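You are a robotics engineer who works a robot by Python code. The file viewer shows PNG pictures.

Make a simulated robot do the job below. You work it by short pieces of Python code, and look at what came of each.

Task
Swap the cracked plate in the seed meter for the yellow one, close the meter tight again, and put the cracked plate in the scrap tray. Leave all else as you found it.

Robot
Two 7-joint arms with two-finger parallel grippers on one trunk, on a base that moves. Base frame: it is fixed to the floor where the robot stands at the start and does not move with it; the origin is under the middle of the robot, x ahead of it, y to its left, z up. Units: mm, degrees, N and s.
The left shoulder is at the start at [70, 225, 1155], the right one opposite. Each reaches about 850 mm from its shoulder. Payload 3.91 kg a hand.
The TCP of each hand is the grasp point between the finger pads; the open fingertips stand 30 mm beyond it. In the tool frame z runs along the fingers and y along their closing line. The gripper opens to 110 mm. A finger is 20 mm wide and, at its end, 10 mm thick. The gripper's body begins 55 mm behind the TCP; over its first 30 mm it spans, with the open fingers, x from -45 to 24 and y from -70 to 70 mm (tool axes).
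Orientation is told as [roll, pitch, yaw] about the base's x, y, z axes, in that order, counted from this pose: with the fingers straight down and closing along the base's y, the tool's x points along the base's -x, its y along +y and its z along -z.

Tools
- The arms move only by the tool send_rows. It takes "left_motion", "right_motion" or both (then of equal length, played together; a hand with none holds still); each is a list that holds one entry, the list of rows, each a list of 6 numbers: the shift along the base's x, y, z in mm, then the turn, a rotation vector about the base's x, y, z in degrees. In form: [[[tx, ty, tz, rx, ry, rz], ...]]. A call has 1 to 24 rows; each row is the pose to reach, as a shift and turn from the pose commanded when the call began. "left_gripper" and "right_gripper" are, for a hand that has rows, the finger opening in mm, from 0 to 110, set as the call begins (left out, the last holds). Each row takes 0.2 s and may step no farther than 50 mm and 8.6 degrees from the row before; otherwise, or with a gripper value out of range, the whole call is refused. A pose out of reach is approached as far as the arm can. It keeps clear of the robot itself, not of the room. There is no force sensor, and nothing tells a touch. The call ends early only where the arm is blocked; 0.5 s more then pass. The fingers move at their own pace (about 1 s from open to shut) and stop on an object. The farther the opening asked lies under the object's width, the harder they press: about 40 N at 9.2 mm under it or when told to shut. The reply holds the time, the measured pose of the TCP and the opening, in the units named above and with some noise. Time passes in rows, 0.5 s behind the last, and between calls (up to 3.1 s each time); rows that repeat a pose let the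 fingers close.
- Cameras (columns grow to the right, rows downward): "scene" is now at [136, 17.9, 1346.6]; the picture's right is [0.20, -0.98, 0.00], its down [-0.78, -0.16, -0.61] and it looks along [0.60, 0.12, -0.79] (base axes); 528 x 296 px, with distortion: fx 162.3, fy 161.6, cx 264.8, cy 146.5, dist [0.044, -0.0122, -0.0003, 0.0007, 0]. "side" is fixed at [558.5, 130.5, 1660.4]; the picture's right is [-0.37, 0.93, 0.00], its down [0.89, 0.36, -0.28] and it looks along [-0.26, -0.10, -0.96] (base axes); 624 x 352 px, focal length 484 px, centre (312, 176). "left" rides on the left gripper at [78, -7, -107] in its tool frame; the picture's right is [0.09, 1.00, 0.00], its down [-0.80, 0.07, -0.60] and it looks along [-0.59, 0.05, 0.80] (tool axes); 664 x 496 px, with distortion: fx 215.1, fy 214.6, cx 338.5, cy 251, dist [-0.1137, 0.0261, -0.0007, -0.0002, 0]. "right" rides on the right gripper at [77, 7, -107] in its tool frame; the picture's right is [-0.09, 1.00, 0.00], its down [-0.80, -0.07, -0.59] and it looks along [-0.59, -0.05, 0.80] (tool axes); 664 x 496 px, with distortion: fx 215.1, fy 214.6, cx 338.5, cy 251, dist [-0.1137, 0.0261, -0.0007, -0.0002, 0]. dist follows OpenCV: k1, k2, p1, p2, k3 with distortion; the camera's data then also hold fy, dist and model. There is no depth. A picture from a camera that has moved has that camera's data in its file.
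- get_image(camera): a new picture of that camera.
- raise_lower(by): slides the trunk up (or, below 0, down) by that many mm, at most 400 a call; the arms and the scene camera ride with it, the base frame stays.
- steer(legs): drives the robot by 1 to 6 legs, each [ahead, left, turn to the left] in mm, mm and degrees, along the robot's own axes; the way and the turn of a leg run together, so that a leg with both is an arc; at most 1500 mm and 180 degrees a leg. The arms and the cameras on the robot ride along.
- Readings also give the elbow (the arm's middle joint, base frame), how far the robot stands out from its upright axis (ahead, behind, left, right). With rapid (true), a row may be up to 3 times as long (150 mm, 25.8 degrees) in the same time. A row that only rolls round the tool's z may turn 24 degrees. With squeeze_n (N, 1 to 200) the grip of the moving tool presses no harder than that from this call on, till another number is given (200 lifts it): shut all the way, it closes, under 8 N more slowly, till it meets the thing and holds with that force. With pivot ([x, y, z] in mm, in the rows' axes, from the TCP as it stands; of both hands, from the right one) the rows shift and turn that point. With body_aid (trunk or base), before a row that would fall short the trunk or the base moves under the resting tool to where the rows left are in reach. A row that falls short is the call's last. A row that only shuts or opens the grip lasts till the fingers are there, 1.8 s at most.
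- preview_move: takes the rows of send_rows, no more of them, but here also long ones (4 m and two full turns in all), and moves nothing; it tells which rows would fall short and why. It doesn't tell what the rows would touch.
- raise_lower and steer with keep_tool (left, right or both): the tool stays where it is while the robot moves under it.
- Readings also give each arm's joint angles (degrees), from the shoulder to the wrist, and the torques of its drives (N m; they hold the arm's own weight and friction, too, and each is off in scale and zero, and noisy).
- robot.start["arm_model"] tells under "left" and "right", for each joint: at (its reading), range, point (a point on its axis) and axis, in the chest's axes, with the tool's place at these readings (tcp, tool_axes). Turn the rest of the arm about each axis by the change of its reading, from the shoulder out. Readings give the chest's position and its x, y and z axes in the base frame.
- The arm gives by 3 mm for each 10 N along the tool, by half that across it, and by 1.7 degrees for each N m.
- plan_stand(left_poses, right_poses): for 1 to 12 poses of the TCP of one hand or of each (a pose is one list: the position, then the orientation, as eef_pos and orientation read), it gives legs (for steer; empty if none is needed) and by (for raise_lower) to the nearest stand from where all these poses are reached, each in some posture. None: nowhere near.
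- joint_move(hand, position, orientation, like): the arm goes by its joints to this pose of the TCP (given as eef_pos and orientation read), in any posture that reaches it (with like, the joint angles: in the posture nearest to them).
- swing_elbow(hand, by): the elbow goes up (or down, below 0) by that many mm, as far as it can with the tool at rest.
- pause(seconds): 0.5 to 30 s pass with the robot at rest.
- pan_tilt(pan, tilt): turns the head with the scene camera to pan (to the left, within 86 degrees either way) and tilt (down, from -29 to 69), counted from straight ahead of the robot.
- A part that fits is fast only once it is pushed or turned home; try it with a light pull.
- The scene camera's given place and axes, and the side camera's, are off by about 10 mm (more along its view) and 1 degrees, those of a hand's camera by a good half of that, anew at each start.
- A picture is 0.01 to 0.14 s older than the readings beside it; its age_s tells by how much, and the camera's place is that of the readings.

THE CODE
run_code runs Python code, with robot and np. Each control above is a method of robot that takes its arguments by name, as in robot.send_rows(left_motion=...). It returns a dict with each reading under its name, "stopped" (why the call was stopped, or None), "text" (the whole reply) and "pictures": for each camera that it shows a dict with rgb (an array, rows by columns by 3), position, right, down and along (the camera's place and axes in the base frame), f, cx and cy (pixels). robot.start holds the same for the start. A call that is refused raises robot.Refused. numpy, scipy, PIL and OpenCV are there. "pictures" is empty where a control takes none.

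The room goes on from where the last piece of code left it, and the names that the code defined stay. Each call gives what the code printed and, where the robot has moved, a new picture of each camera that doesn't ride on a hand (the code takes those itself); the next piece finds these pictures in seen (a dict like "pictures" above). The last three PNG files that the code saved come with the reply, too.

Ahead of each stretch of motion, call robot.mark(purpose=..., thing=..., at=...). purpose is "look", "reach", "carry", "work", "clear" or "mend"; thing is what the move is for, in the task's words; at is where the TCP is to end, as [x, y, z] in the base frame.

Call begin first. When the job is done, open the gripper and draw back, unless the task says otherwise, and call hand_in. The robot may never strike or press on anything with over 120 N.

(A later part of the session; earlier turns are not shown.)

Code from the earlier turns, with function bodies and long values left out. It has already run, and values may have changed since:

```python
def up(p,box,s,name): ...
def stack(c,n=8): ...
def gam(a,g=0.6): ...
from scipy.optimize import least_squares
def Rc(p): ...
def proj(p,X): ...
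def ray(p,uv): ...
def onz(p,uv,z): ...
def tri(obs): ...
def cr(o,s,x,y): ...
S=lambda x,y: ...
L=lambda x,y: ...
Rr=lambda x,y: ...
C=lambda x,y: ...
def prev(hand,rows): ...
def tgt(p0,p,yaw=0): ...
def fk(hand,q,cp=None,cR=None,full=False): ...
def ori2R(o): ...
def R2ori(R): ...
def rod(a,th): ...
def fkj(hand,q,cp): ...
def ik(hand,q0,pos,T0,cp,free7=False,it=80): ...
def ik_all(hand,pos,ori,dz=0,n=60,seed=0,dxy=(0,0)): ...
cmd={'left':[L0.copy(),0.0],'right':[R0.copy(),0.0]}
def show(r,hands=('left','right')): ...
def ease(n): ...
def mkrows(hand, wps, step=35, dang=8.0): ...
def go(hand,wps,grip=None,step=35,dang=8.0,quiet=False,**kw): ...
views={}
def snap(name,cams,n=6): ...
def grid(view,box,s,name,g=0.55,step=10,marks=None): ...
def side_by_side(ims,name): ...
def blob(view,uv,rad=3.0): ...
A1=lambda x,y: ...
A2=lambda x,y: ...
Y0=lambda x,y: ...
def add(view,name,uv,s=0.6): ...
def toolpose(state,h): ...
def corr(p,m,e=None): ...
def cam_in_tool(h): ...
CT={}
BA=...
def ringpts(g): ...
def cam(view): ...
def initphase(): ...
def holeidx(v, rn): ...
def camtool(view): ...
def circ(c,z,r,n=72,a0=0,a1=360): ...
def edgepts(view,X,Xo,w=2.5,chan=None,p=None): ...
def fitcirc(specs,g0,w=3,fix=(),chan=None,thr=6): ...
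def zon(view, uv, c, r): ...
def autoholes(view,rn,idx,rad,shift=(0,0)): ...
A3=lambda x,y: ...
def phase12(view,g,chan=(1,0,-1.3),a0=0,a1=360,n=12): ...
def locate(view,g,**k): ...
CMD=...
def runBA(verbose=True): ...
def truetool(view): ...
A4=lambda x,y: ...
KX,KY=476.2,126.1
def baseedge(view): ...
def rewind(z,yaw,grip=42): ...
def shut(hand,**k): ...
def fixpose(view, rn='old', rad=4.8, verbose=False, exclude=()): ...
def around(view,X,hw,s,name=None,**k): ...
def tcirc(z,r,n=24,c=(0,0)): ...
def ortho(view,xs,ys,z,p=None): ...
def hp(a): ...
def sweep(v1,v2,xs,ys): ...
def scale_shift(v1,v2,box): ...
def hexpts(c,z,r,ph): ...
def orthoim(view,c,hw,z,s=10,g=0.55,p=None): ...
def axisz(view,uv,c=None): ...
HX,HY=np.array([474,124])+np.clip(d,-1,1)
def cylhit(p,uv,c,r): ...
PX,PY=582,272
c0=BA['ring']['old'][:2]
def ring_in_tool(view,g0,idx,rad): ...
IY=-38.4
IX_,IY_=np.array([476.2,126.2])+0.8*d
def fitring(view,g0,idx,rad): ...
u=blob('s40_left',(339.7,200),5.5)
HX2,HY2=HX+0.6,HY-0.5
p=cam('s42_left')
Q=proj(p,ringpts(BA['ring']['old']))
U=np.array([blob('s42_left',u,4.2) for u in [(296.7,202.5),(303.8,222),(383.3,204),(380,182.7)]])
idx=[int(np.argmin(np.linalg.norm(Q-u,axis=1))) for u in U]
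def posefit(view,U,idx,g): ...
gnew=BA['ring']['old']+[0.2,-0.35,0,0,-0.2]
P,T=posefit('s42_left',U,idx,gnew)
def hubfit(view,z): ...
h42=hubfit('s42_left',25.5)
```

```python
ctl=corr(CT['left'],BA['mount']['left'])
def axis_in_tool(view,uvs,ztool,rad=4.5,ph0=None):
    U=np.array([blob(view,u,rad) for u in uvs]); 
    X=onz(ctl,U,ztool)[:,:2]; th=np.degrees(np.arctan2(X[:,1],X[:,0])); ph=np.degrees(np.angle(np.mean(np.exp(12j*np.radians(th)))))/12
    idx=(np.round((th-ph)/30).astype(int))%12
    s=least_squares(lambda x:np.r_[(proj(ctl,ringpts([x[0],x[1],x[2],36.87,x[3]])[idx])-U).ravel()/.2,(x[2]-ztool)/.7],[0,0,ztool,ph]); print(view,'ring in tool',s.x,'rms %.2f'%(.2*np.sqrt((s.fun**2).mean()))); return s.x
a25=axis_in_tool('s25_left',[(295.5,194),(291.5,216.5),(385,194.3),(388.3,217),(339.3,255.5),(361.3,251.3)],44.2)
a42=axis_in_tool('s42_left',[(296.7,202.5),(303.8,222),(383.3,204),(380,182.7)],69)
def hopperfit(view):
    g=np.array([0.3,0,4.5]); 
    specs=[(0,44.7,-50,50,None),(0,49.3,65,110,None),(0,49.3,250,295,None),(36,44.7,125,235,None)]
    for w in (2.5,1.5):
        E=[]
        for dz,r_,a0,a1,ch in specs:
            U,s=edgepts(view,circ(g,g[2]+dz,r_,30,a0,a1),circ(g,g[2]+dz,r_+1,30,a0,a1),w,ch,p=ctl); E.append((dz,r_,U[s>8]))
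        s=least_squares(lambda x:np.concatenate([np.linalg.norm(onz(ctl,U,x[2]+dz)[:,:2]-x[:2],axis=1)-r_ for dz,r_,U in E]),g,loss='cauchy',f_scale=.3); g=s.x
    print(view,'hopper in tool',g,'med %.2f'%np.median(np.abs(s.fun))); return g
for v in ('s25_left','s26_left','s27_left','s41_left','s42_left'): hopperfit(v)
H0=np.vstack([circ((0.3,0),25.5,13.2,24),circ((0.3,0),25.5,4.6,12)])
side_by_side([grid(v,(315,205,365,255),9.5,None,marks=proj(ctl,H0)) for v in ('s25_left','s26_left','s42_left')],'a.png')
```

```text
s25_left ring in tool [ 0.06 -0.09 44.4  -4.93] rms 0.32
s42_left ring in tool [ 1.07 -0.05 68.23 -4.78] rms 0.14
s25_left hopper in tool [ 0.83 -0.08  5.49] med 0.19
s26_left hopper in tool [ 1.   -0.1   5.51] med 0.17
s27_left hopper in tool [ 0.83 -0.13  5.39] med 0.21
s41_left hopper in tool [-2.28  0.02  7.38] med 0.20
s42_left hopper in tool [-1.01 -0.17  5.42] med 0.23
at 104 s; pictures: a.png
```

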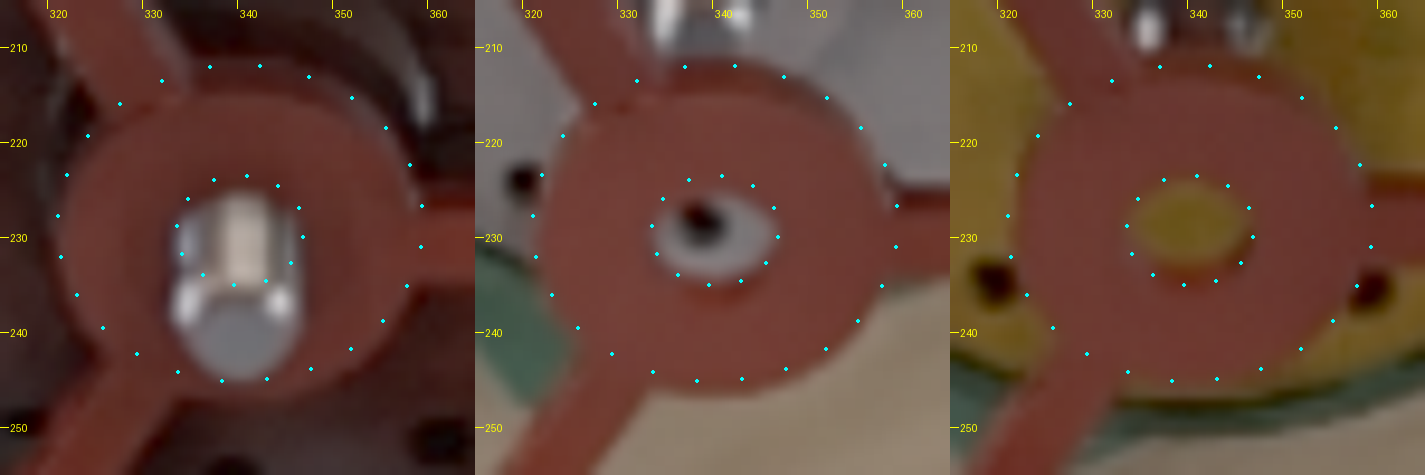

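```python
r=go('left',[((HX2,HY2,968),-30,1),((HX2,HY2,965),-30,1),((HX2,HY2,962),-30,1),((HX2,HY2,959),-30,1)])
snap('s43',['left'],4)
print(camtool('s43_left')[0])
around('s43_left',(474,124,935),85,5.5,'a.png')
```

```text
t 105.0 stopped None
left [474.6, 124.1, 957.6] [0.0, 0.2, -30.1] gap 97.6 q [122.4, 28.7, -118.7, 103.9, -71.7, 24.3, 131.8] tq [16.26, 0.47, 7.76, -3.16, -0.03, -0.01, -0.05]
chest [5.2, 0.8, 1154.4]
[474.32 124.22 958.9 ]
at 105 s; pictures: scene, side, a.png
```

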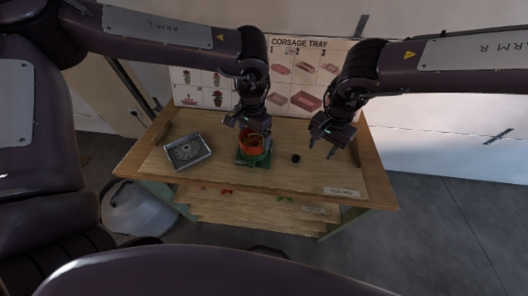

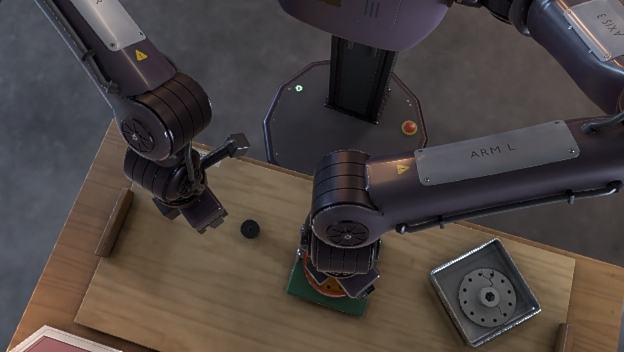

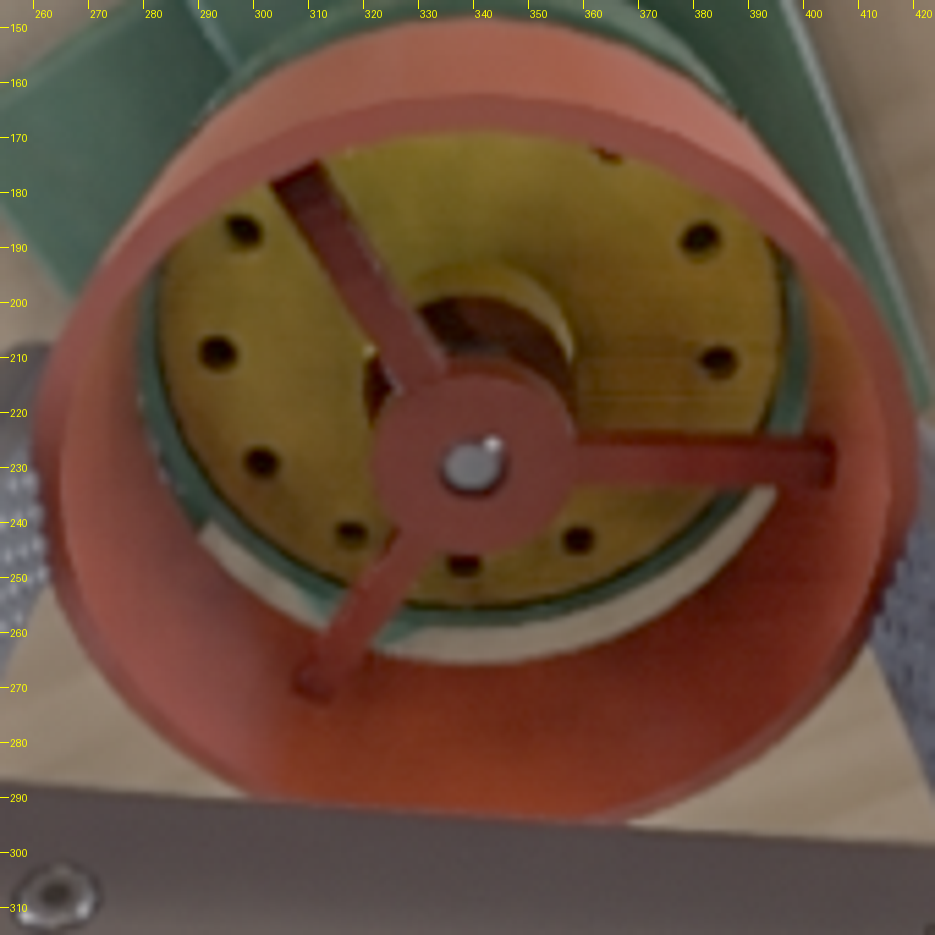

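```python
r=go('left',[((HX2,HY2,953),-30,1),((HX2,HY2,948),-30,1),((HX2,HY2,945.5),-30,1),((HX2,HY2,944),-30,1)])
snap('s44',['left','scene'],4)
print(camtool('s44_left')[0])
side_by_side([grid('s25_left',(245,130,435,305),3.8,None),grid('s44_left',(245,130,435,305),3.8,None)],'a.png')
```

```text
t 106.0 stopped None
left [473.1, 125.2, 947.9] [0.1, -0.1, -30.1] gap 97.6 q [121.7, 28.3, -120.1, 103.8, -69.9, 23.3, 132.2] tq [12.13, -1.13, 5.39, -2.29, 0.28, -0.36, -0.04]
chest [3.7, 0.2, 1154.9]
[474.66 125.36 947.48]
at 106 s; pictures: scene, side, a.png
```

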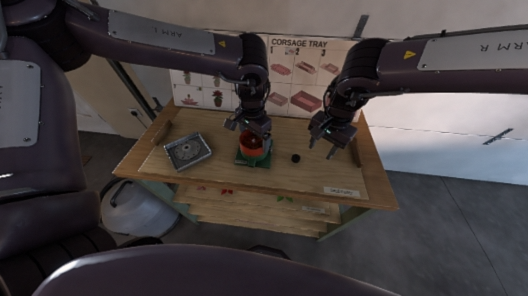

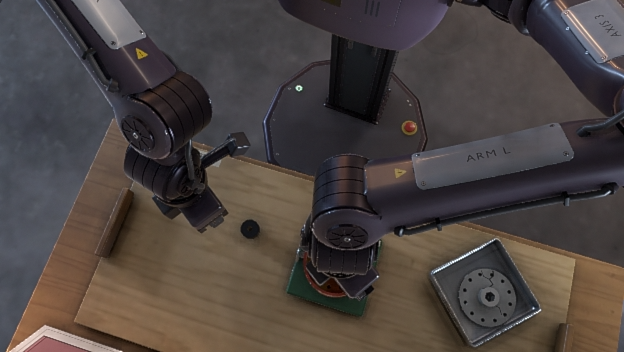

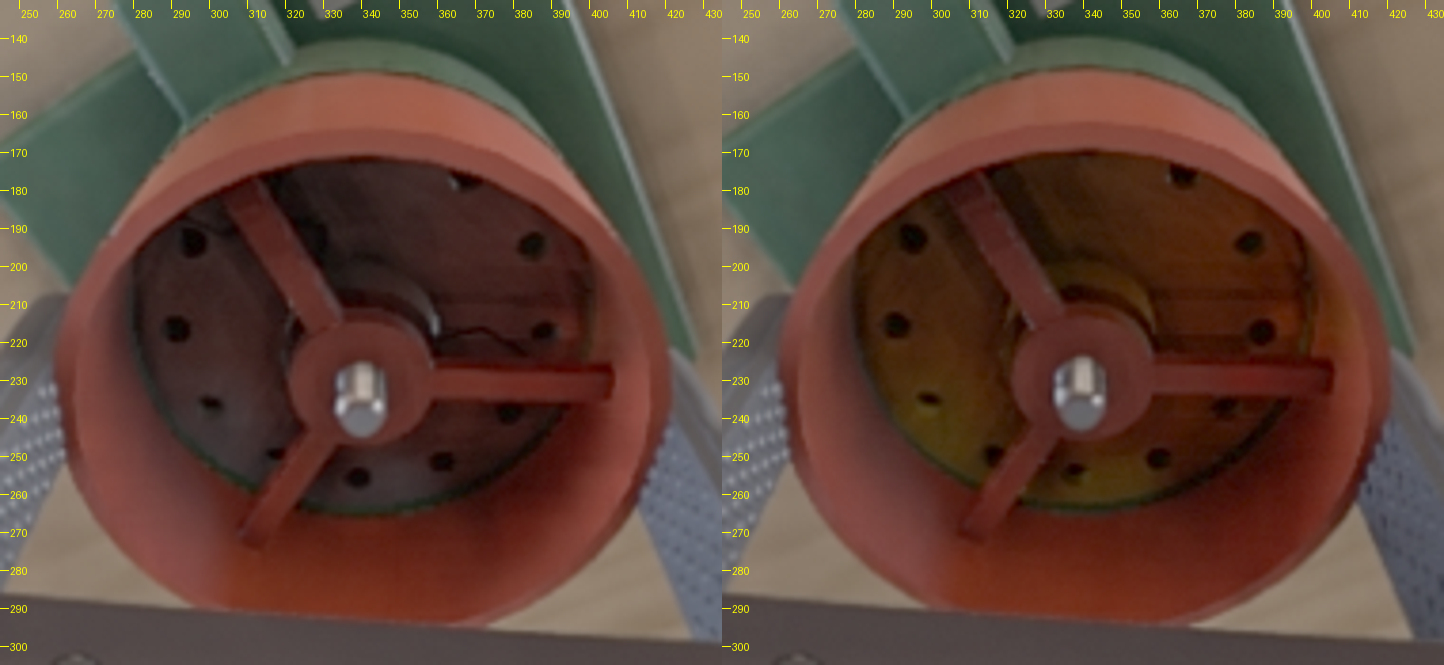

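```python
robot.mark(purpose='clear',thing='hopper (cover) of the seed meter',at=[425,360,1040])
r=go('left',[((HX2,HY2,947),-30,4),((HX2,HY2,962),-30,1),((HX2,HY2+1,988),-30,1),((472,142,1012),-30,1),((464,178,1026),-30,1),((455,222,1034),-30,1),((445,266,1038),-30,1),((436,308,1040),-30,1),((429,342,1040),-30,1),((425,360,1040),-30,1)],grip=110,squeeze_n=200)
snap('s45',['right','side'])
CMD['s45_right']=((472,-94,962),-30)
def knobpos(view,z,g=None):
    g=np.array([471,-30,z,15.6]) if g is None else g
    return fitcirc([(view,0,360)],g,w=4,fix=(2,3),chan=(1,0,-1.3),thr=3)
for v in ('s21_right','s45_right','s45_side'): knobpos(v,879)
robot.mark(purpose='reach',thing='knob of the seed meter',at=[471,-30,896])
r=go('right',[((472,-76,958),-30,1),((472,-50,948),-30,1),((472,-33,935),-30,1),((472.3,-28,922),-30,1)])
snap('s46',['right'])
CMD['s46_right']=((472.3,-28,922),-30)
kk=knobpos('s46_right',879); phase12('s46_right',kk); print(camtool('s46_right')[0])
side_by_side([around('s45_side',(474,124,920),42,8,None),around('s46_right',(471,-30,879),42,8,None,marks=proj(cam('s46_right'),circ(kk,879,15.6,24)))],'a.png')
```

```text
t 110.1 stopped None
left [428.2, 351.6, 1039.3] [0.1, 0.0, -30.1] gap 110.1 q [156.2, 56.3, -146.0, 109.4, -84.5, 30.4, 97.5] tq [10.14, -8.1, 7.38, -3.51, -0.08, 0.05, -0.06]
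chest [4.7, 0.9, 1154.8]
circle [468.48 -28.98 879.    15.6 ] med res 0.30 37
circle [468.25 -30.61 879.    15.6 ] med res 0.33 45
circle [473.72 -29.46 879.    15.6 ] med res 0.68 42
t 111.3 stopped None
right [469.8, -30.6, 922.9] [0.0, 0.1, -30.1] gap 52.2 q [122.4, 11.0, -124.2, 98.8, -58.1, 27.3, -153.9] tq [19.2, 1.07, 8.32, -4.07, 0.13, -0.02, -0.06]
chest [5.1, 1.3, 1154.9]
circle [468.92 -29.37 879.    15.6 ] med res 0.33 37
s46_right r 15.28 corner at 8.8 amp 0.13
[470.12 -29.6  922.63]
at 111 s; pictures: scene, side, a.png
```

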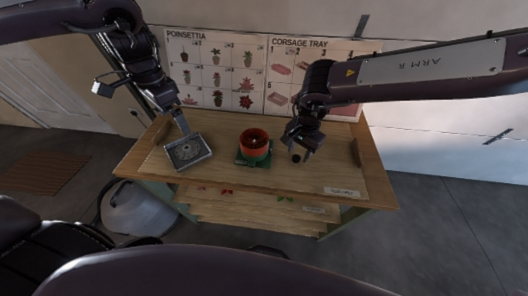

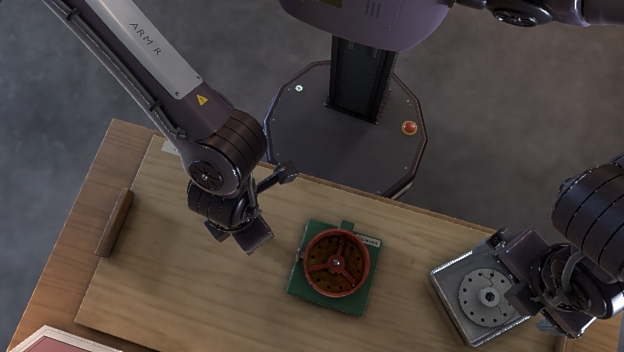

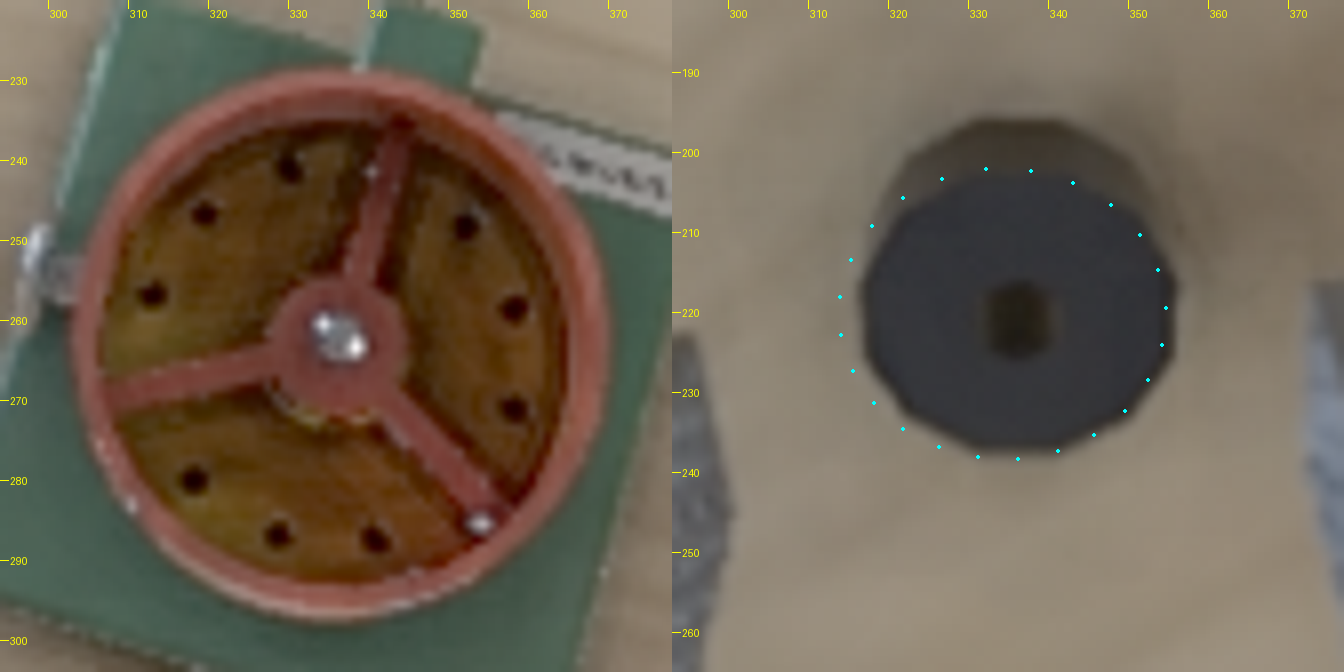

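```python
ct=corr(CT['right'],BA['mount']['right'])
kx=onz(ct,(336.3,220.3),43.6)[0]; print('knob in tool',kx, 'when held before',onz(ct,(335.1,239.5),16.8))
P,T=toolpose(views['s46_state'],'right'); d=(T@np.array([kx[0]-0.5,kx[1],0]))[:2]; print(d)
NX,NY=np.array([472.3,-28])+np.clip(d,-1.5,1.5)*0.8; print(NX,NY)
r=go('right',[((NX,NY,906),-30,1),((NX,NY,898),-30,1),((NX,NY,895.8),-30,1)],grip=44,squeeze_n=200)
r=shut('right')
snap('s47',['right'])
side_by_side([grid('s19_right',(295,190,375,275),8,None),grid('s47_right',(295,190,375,275),8,None)],'a.png')
```

```text
knob in tool [ 1.81  1.02 43.6 ] when held before [[ 1.68  0.18 16.8 ]]
[-0.62  1.54]
471.8046121826461 -26.8
t 112.2 stopped None
right [469.9, -29.3, 895.7] [-0.1, 0.1, -30.1] gap 44.0 q [119.4, 10.1, -125.5, 98.2, -56.5, 24.5, -153.5] tq [20.02, 1.08, 8.06, -3.74, 0.12, -0.01, -0.02]
chest [4.7, 1.2, 1154.9]
t 113.4 stopped None
right [470.1, -29.6, 897.6] [-0.2, 0.2, -30.1] gap 30.4 q [119.3, 9.8, -125.5, 97.8, -56.6, 24.8, -153.7] tq [19.26, 1.55, 7.68, -3.27, -0.05, -0.15, -0.03]
chest [4.5, 1.4, 1154.9]
at 113 s; pictures: scene, side, a.png
```

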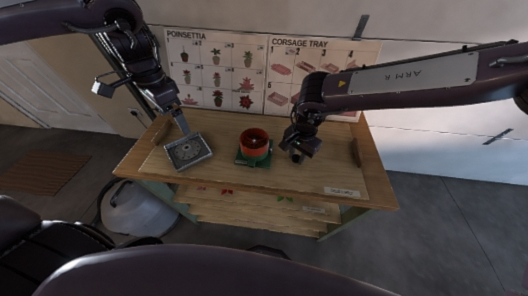

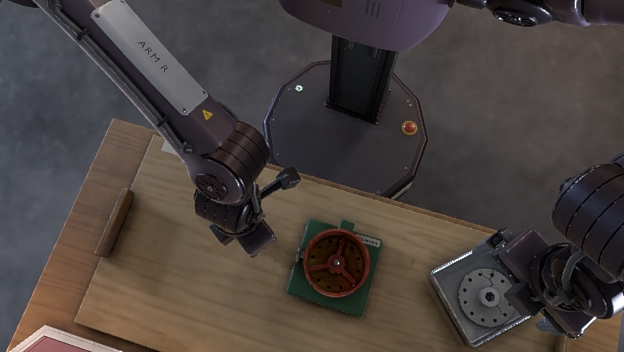

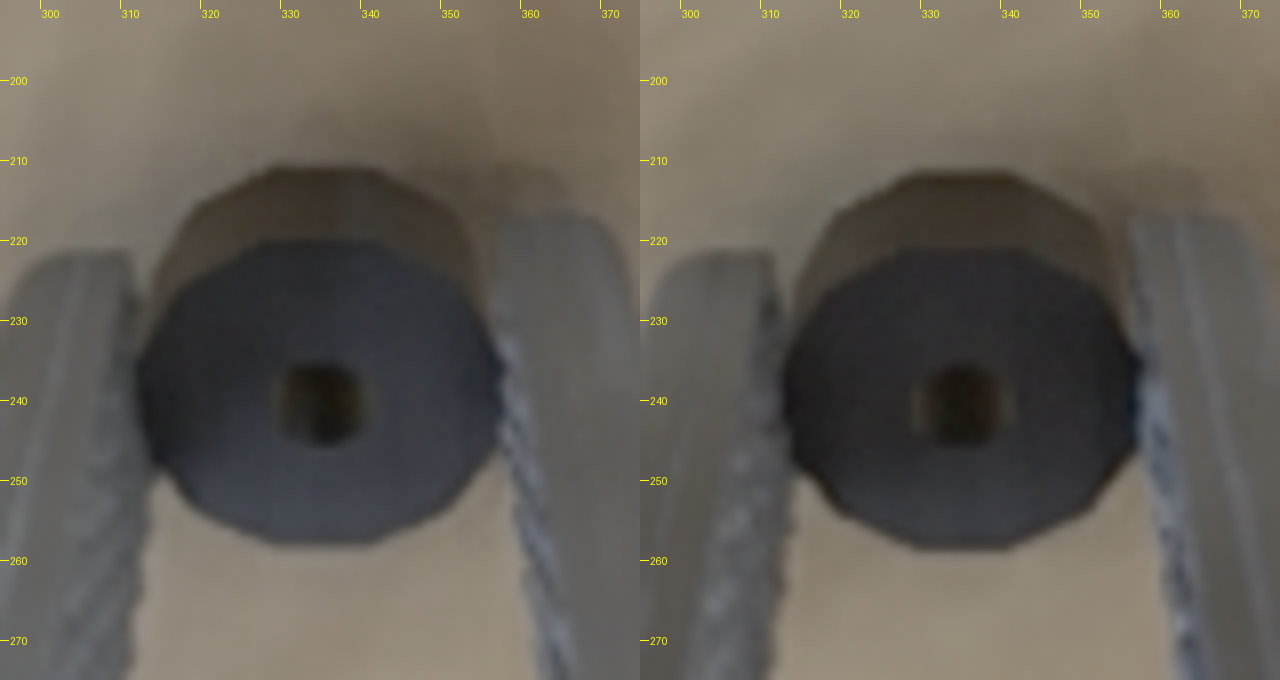

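```python
robot.mark(purpose='carry',thing='knob of the seed meter',at=[474,124,965])
r=go('right',[((NX,NY,910),-30,1),((472,-22,938),-29,1),((472.5,-6,966),-28,1),((473,22,987),-26,1),((474,56,998),-23,1),((475,90,1000),-20,1),((476,115,995),-18,1),((KX,KY,986),-18,1),((KX,KY,978),-18,1),((KX,KY,976),-18,1)])
snap('s48',['right'])
print(camtool('s48_right')[0])
def axis_in_tool(view,uvs,ztool,rad=4.5):
    h=view.split('_')[1]; c=corr(CT[h],BA['mount'][h])
    U=np.array([blob(view,u,rad) for u in uvs]); 
    X=onz(c,U,ztool)[:,:2]; th=np.degrees(np.arctan2(X[:,1],X[:,0])); ph=np.degrees(np.angle(np.mean(np.exp(12j*np.radians(th)))))/12
    idx=(np.round((th-ph)/30).astype(int))%12
    s=least_squares(lambda x:np.r_[(proj(c,ringpts([x[0],x[1],x[2],36.87,x[3]])[idx])-U).ravel()/.2,(x[2]-ztool)/.4],[0,0,ztool,ph]); print(view,'ring in tool',s.x,'rms %.2f'%(.2*np.sqrt((s.fun**2).mean()))); return s.x
side_by_side([grid('s17_right',(255,140,415,310),4.5,None),grid('s48_right',(255,140,415,310),4.5,None)],'a.png')
```

```text
t 115.7 stopped None
right [474.0, 123.4, 976.8] [-0.1, 0.2, -18.3] gap 30.4 q [125.0, -15.6, -120.3, 72.3, -60.7, 43.6, -161.5] tq [18.84, 4.42, 6.38, -5.75, 0.08, -0.09, 0.03]
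chest [5.3, 2.3, 1154.7]
[474.54 123.66 977.31]
at 116 s; pictures: scene, side, a.png
```

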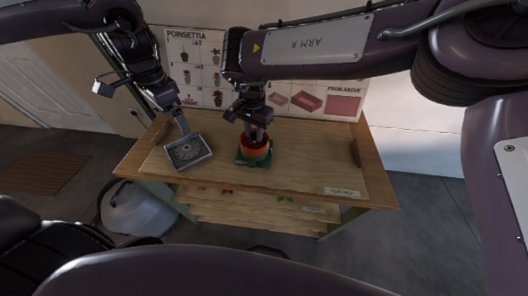

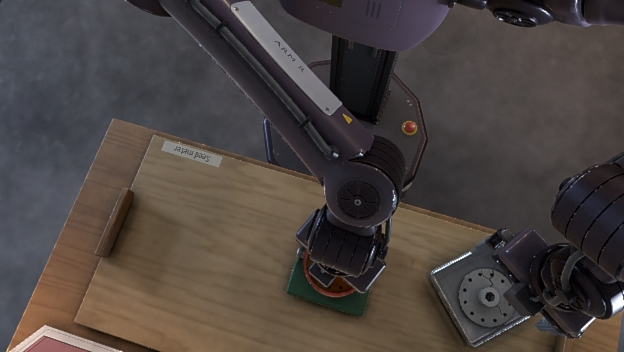

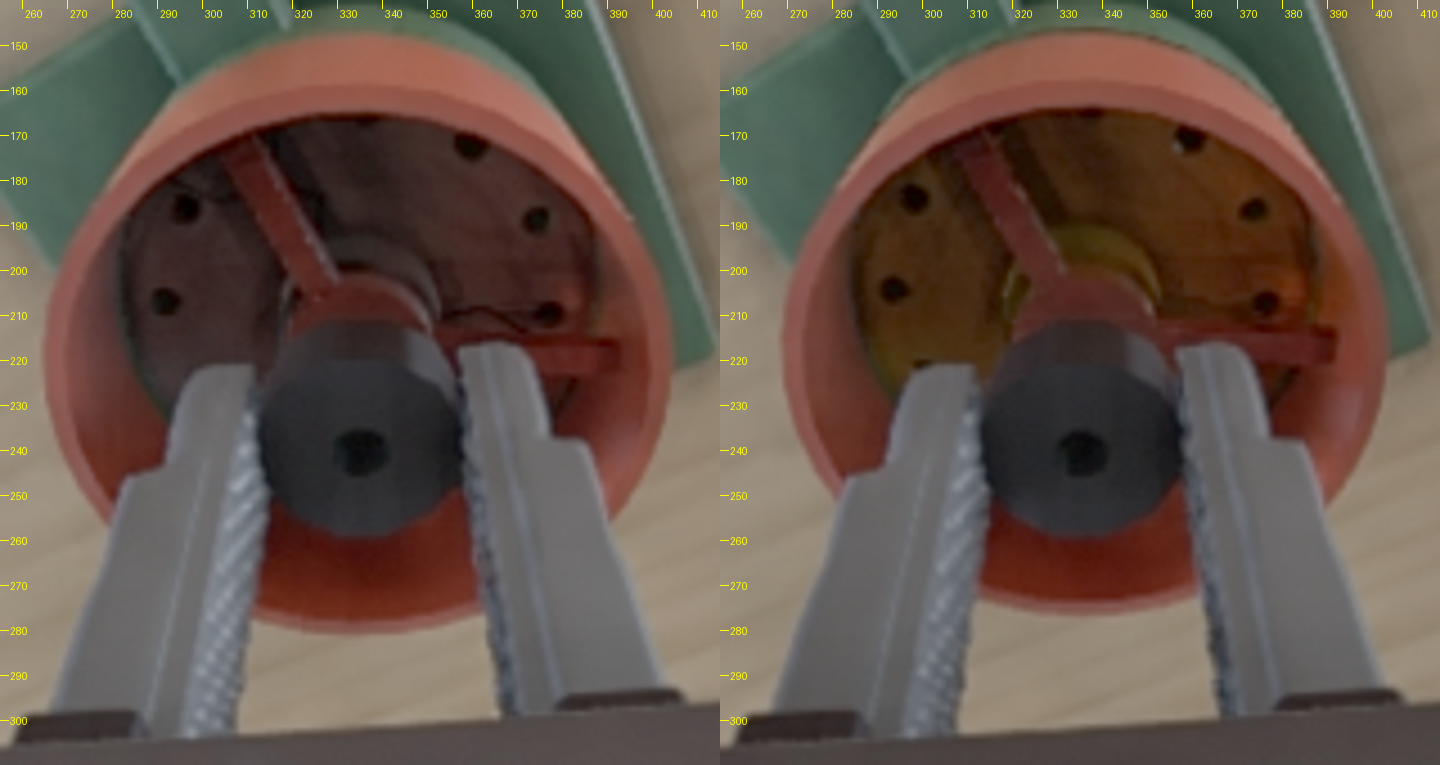

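```python
a15=axis_in_tool('s15_right',[(295.5,189.7),(291.7,210.7),(359.8,174.5),(375.5,190.5),(379,212)],62)
a17=axis_in_tool('s17_right',[(296.3,186.3),(291.8,206.8),(359.7,172.3),(374.2,188.7),(376.8,209.5)],68.3)
a48=axis_in_tool('s48_right',[(298.3,184),(293.7,204.2),(359.3,170.7),(373.7,186.5),(376.3,207)],74.7)
P,T=toolpose(views['s48_state'],'right')
off=T.T@np.array([0.2,-0.35,0]); print('ring offset in tool',off)
d=np.array([a48[0]-off[0]-a15[0]+0.3,a48[1]-off[1]-a15[1],0]); print('tool',d,'base',T@d)
```

```text
s15_right ring in tool [-0.05 -0.04 62.86  6.34] rms 0.40
s17_right ring in tool [ 0.35 -0.53 68.95  7.48] rms 0.28
s48_right ring in tool [-0.02 -0.14 74.98  7.7 ] rms 0.31
ring offset in tool [-0.3  -0.27 -0.  ]
tool [0.63 0.17 0.  ] base [-0.54  0.36  0.  ]
at 116 s; pictures: none, as the robot has not moved
```

```python
KX2,KY2=475.9,126.3
r=go('right',[((KX2,KY2,973),-18,1),((KX2,KY2,970),-18,1),((KX2,KY2,967),-18,1),((KX2,KY2,964.5),-18,1),((KX2,KY2,963),-18,1)])
snap('s49',['right'])
print(camtool('s49_right')[0])
side_by_side([grid('s15_right',(255,140,415,310),4.5,None),grid('s49_right',(255,140,415,310),4.5,None)],'a.png')
```

```text
t 116.8 stopped None
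right [473.4, 124.0, 966.5] [0.0, 0.1, -18.3] gap 30.4 q [123.7, -15.6, -120.6, 72.7, -60.0, 42.3, -160.9] tq [16.55, 3.27, 5.19, -4.87, 0.14, -0.16, -0.01]
chest [3.6, 1.9, 1155.1]
[474.18 124.97 964.47]
at 117 s; pictures: scene, side, a.png
```

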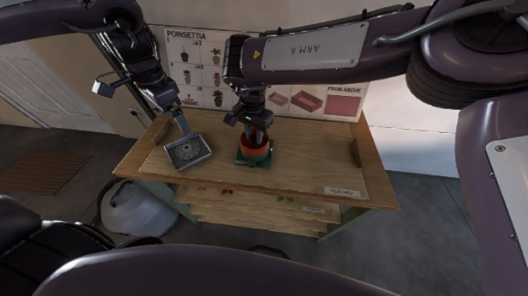

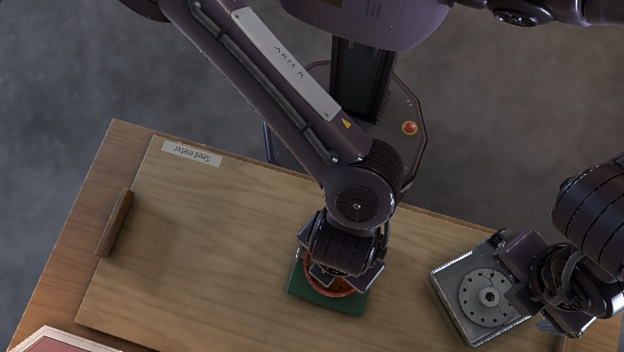

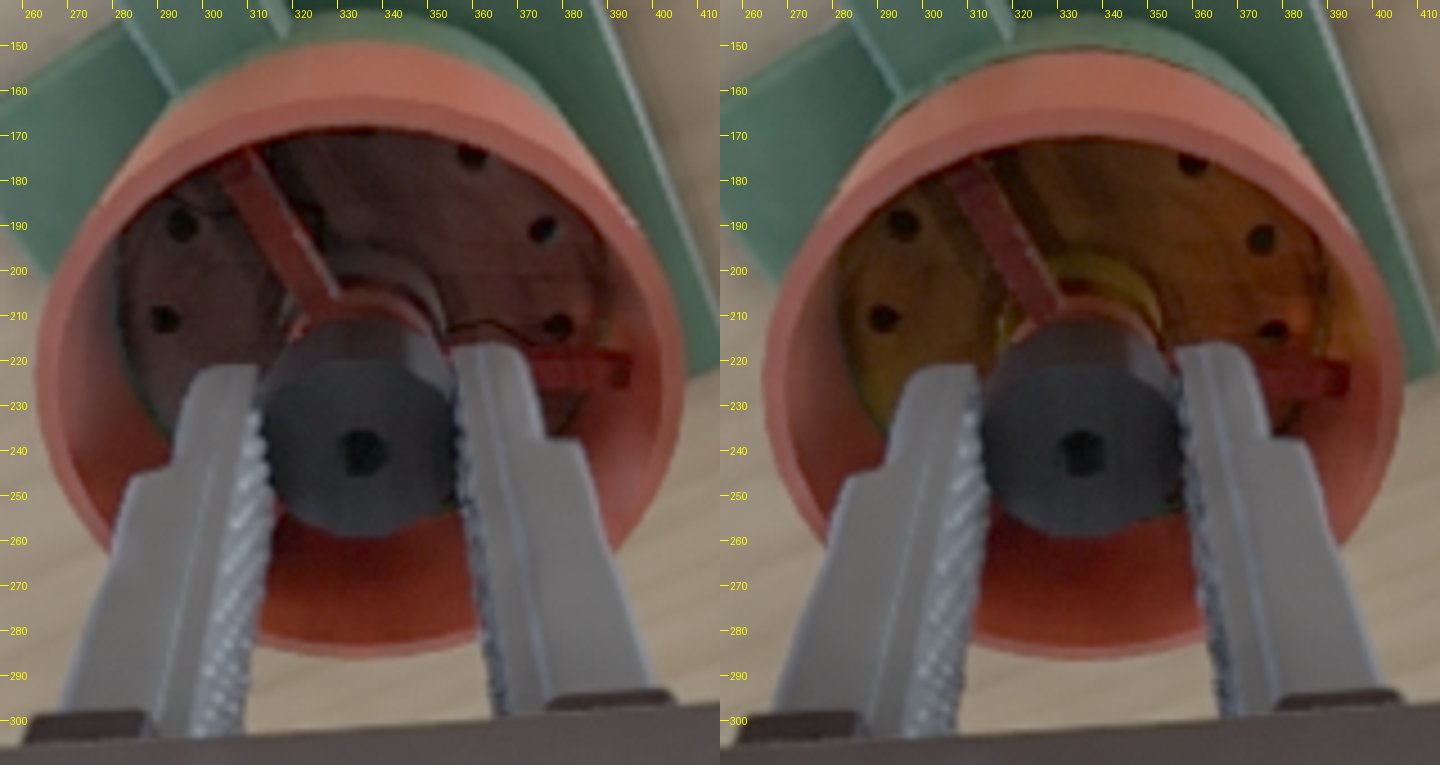

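```python
robot.mark(purpose='work',thing='knob of the seed meter',at=[474,124,964])
r=go('right',[((KX2,KY2,962.5),-304,14),((KX2,KY2,966.8),-348,3)])
snap('s50',['right'])
print(camtool('s50_right')[0])
side_by_side([grid('s16_right',(255,140,415,310),4.5,None),grid('s50_right',(255,140,415,310),4.5,None)],'a.png')
```

```text
t 120.7 stopped None
right [473.1, 123.6, 964.8] [-0.1, 0.1, 11.9] gap 30.4 q [115.0, -13.5, -109.7, 67.9, -75.2, 31.9, 159.5] tq [22.78, 4.06, 9.94, -4.98, 0.42, -0.35, 0.05]
chest [3.3, 3.9, 1155.5]
[473.95 124.1  964.47]
at 121 s; pictures: scene, side, a.png
```

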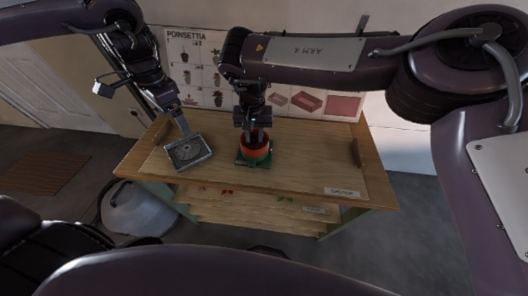

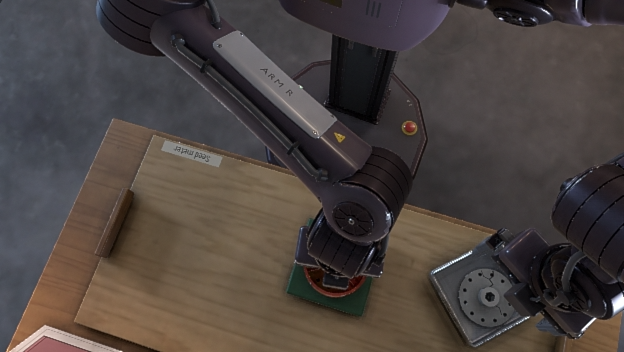

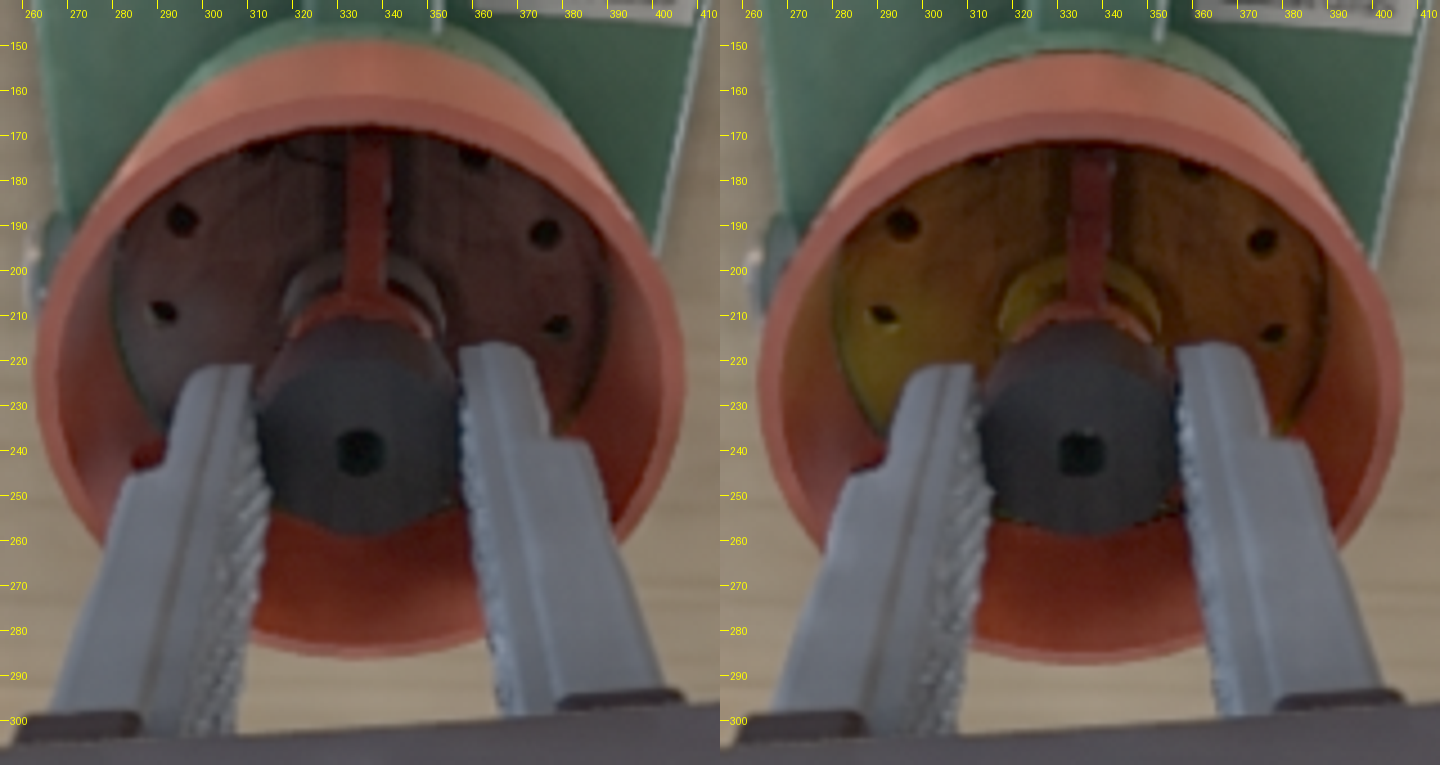

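```python
KX,KY=476.1,126.2
for z in (963.5,962.4):
    r=rewind(z,-18)
    r=shut('right')
    r=go('right',[((KX,KY,z-1.5),-348,16)])
    if r['stopped'] or abs((r['right_orientation'][2]-12+180)%360-180)>2: break
snap('s51',['right','side'])
print(camtool('s51_right')[0],baseedge('s51_side'))
side_by_side([grid('s12_right',(255,140,415,310),4.5,None),grid('s51_right',(255,140,415,310),4.5,None)],'a.png')
```

```text
t 124.8 stopped None
right [473.3, 123.8, 964.4] [-0.1, -0.2, -17.9] gap 42.4 q [126.3, -16.5, -123.9, 74.4, -54.3, 44.5, -157.4] tq [18.62, 5.11, 6.21, -5.53, 0.06, -0.04, 0.01]
chest [4.5, 3.3, 1155.6]
t 125.8 stopped None
right [473.1, 123.7, 964.6] [-0.1, 0.1, -17.9] gap 30.7 q [126.2, -16.5, -123.9, 74.2, -54.3, 44.8, -157.5] tq [18.55, 4.78, 4.36, -5.58, -0.07, -0.04, 0.0]
chest [4.2, 3.2, 1155.7]
t 129.4 stopped None
right [473.5, 123.8, 962.9] [-0.3, 0.0, 12.0] gap 30.7 q [115.3, -13.9, -110.5, 67.7, -74.5, 32.5, 159.7] tq [19.53, 3.22, 8.32, -3.78, 0.93, -0.21, 0.07]
chest [3.7, 1.3, 1154.7]
t 133.9 stopped None
right [473.1, 125.2, 962.3] [-0.2, 0.0, -17.8] gap 41.4 q [126.7, -16.9, -124.7, 74.4, -52.9, 45.2, -156.6] tq [19.15, 5.29, 5.86, -5.53, -0.07, -0.05, 0.0]
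chest [3.4, 2.9, 1154.5]
t 135.1 stopped None
right [474.5, 124.8, 962.6] [-0.2, 0.1, -17.9] gap 28.8 q [126.7, -17.0, -124.8, 74.3, -52.9, 45.4, -156.6] tq [18.89, 4.55, 6.93, -5.99, 0.49, -0.2, 0.01]
chest [4.3, 2.7, 1154.0]
t 138.8 stopped None
right [474.5, 124.2, 962.0] [-0.3, -0.1, 12.2] gap 28.8 q [114.8, -13.7, -109.8, 67.6, -75.4, 31.6, 159.1] tq [17.9, 2.97, 7.75, -3.34, -0.2, 0.7, -0.01]
chest [6.7, 2.9, 1154.4]
[475.33 124.73 961.42] (np.float64(3.371259200636675), np.float64(539.6775815177353))
at 139 s; pictures: scene, side, a.png
```

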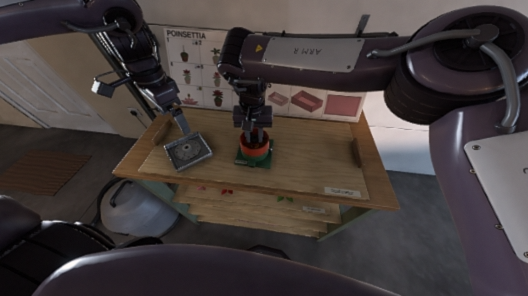

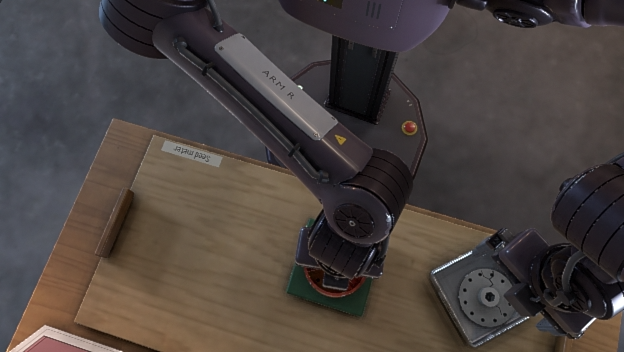

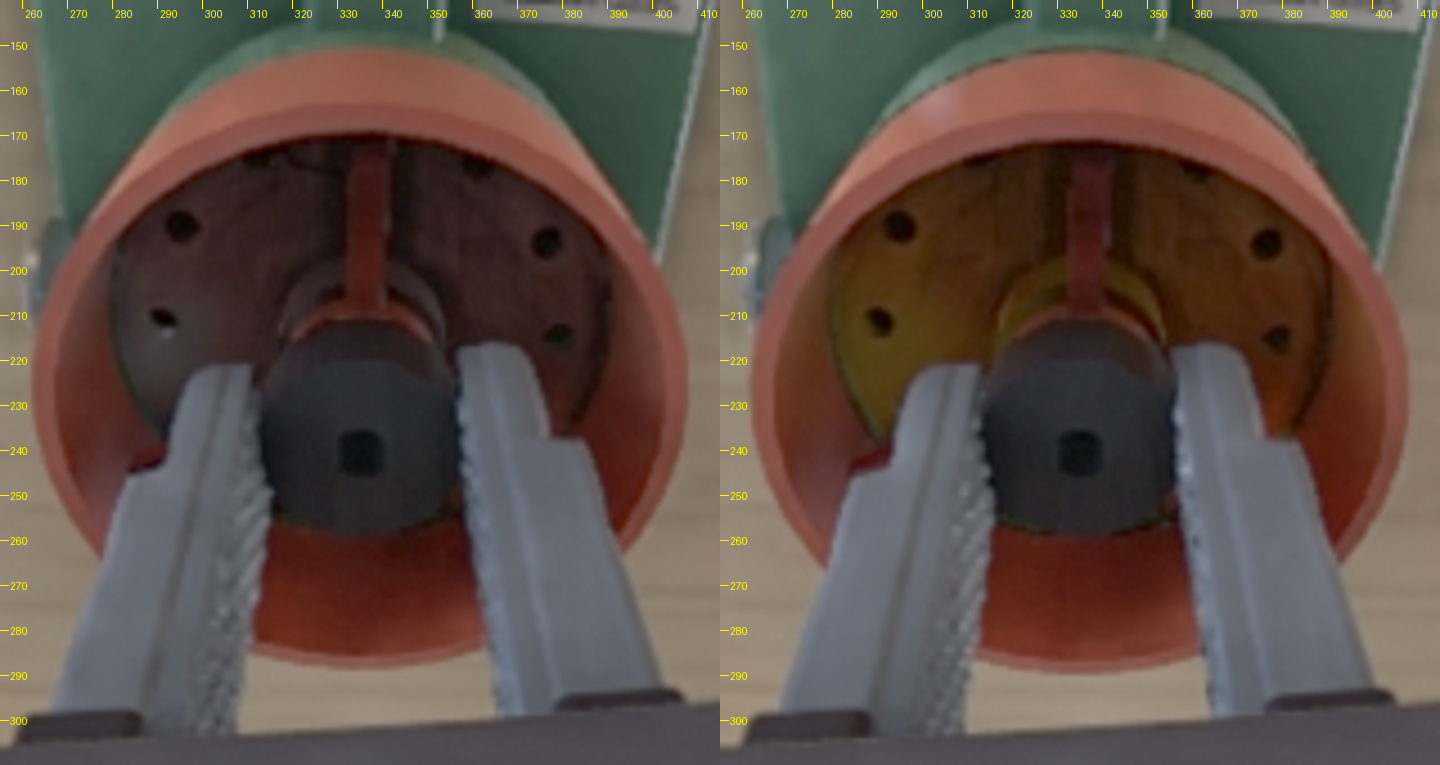

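```python
r=rewind(961.2,-18)
r=shut('right')
r=go('right',[((KX,KY,960),-288,13)])
def tight(r):
    lag=(r['right_orientation'][2]-cmd['right'][1]+180)%360-180
    print('lag %.1f torque %.2f gap %.1f'%(lag,r['right_joint torques'][6],r['right_finger_gap'])); return abs(r['right_joint torques'][6])>0.25 or lag>1.0 or r['stopped']
if not tight(r):
    r=go('right',[((KX,KY,959.8),-348,4)]); tight(r)
snap('s52',['right','side'])
print(camtool('s52_right')[0],baseedge('s52_side'))
side_by_side([grid('s9_right',(255,140,415,310),4.5,None),grid('s52_right',(255,140,415,310),4.5,None)],'a.png')
```

```text
t 143.3 stopped None
right [472.6, 124.2, 961.2] [-0.1, 0.0, -17.7] gap 42.8 q [126.0, -16.5, -124.1, 74.4, -54.0, 44.4, -157.5] tq [19.14, 5.34, 5.82, -5.09, 0.09, 0.0, 0.01]
chest [5.5, 2.5, 1154.6]
t 144.4 stopped None
right [473.4, 125.3, 961.8] [-0.1, 0.0, -17.9] gap 30.7 q [126.0, -16.5, -124.0, 74.4, -54.0, 44.3, -157.1] tq [19.41, 4.69, 5.12, -6.42, -0.05, -0.24, -0.01]
chest [5.2, 2.4, 1154.5]
t 147.4 stopped None
right [472.7, 124.3, 961.5] [0.0, -0.1, 71.8] gap 30.7 q [116.2, -13.7, -112.0, 68.9, -72.2, 33.6, 101.1] tq [18.72, 3.15, 7.36, -4.42, 0.1, -0.37, 0.08]
chest [5.0, 2.2, 1154.8]
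lag -0.2 torque 0.08 gap 30.7
t 148.6 stopped None
right [472.5, 124.6, 961.3] [0.1, 0.0, 11.9] gap 30.7 q [114.2, -13.4, -109.2, 67.7, -75.6, 30.9, 159.1] tq [19.2, 3.65, 7.06, -4.58, 0.09, -0.44, 0.04]
chest [4.5, 2.2, 1154.4]
lag -0.1 torque 0.04 gap 30.7
[473.45 123.74 959.66] (np.float64(4.213442946518153), np.float64(539.6858154533769))
at 149 s; pictures: scene, side, a.png
```

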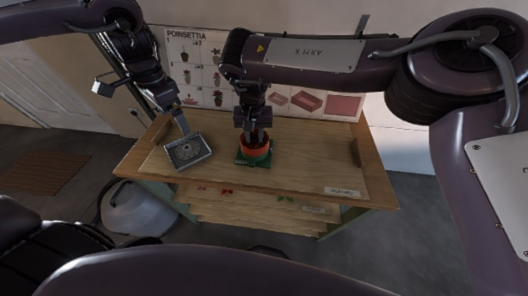

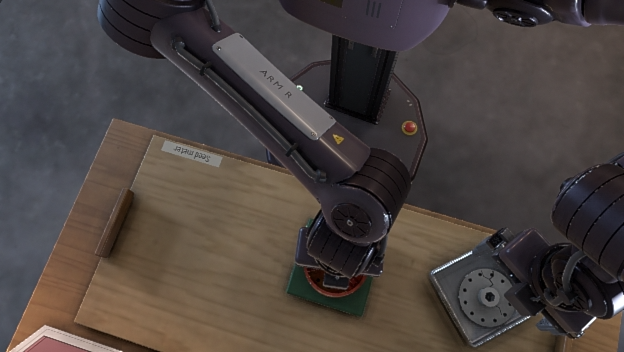

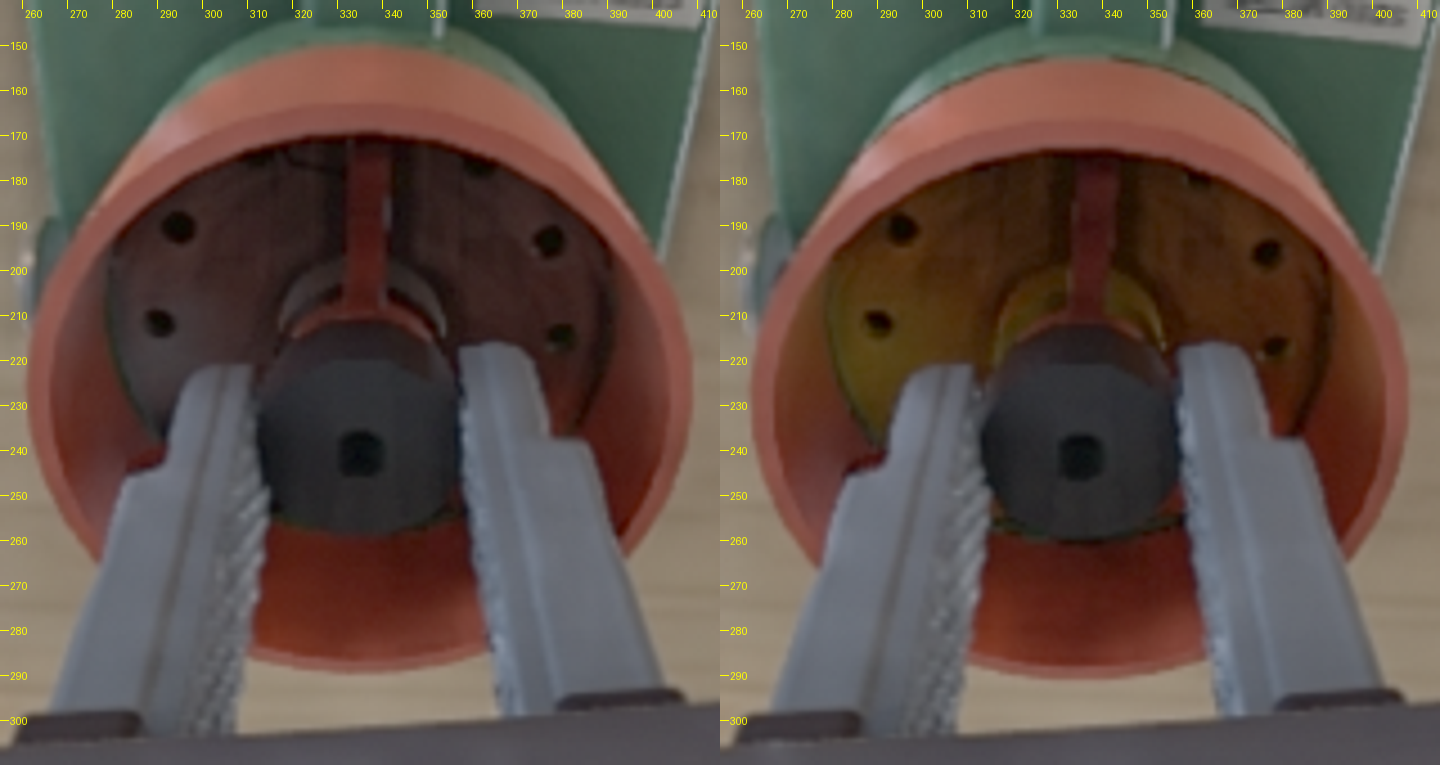

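```python
r=rewind(960.2,-18)
r=shut('right')
y=-18
while y>-335:
    y-=40
    r=go('right',[((KX,KY,959.6),y,3)],quiet=True)
    print(y,r['right_eef_pos'],end=' ')
    if tight(r): break
show(r,('right',))
snap('s53',['right','side'])
side_by_side([grid('s5_right',(255,140,415,310),4.5,None),grid('s53_right',(255,140,415,310),4.5,None)],'a.png')
```

```text
t 153.2 stopped None
right [474.2, 125.3, 960.8] [-0.1, -0.1, -17.6] gap 42.5 q [126.0, -16.6, -124.2, 74.5, -53.7, 44.3, -157.2] tq [18.62, 5.04, 5.76, -5.63, 0.09, -0.09, -0.05]
chest [4.8, 2.8, 1155.8]
t 154.1 stopped None
right [473.1, 124.9, 960.0] [-0.3, -0.1, -18.1] gap 30.4 q [125.9, -16.6, -124.2, 74.4, -53.8, 44.2, -156.8] tq [19.07, 5.15, 5.85, -5.48, -0.09, 0.22, 0.03]
chest [5.3, 2.8, 1155.8]
-58 [473.1, 124.8, 959.8] lag -0.1 torque 0.04 gap 30.4
-98 [473.0, 124.7, 959.7] lag 0.0 torque 0.01 gap 30.4
-138 [472.9, 124.7, 959.7] lag -0.1 torque 0.15 gap 30.4
-178 [472.9, 124.9, 959.6] lag 0.5 torque 0.30 gap 30.4
t 158.1 stopped None
right [472.9, 124.9, 959.6] [-0.2, -0.2, -177.5] gap 30.4 q [117.5, -14.2, -113.5, 69.2, -70.4, 35.6, -8.4] tq [20.96, 3.95, 7.76, -6.04, -0.02, -0.69, 0.3]
chest [4.2, 2.1, 1152.5]
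at 158 s; pictures: scene, side, a.png
```

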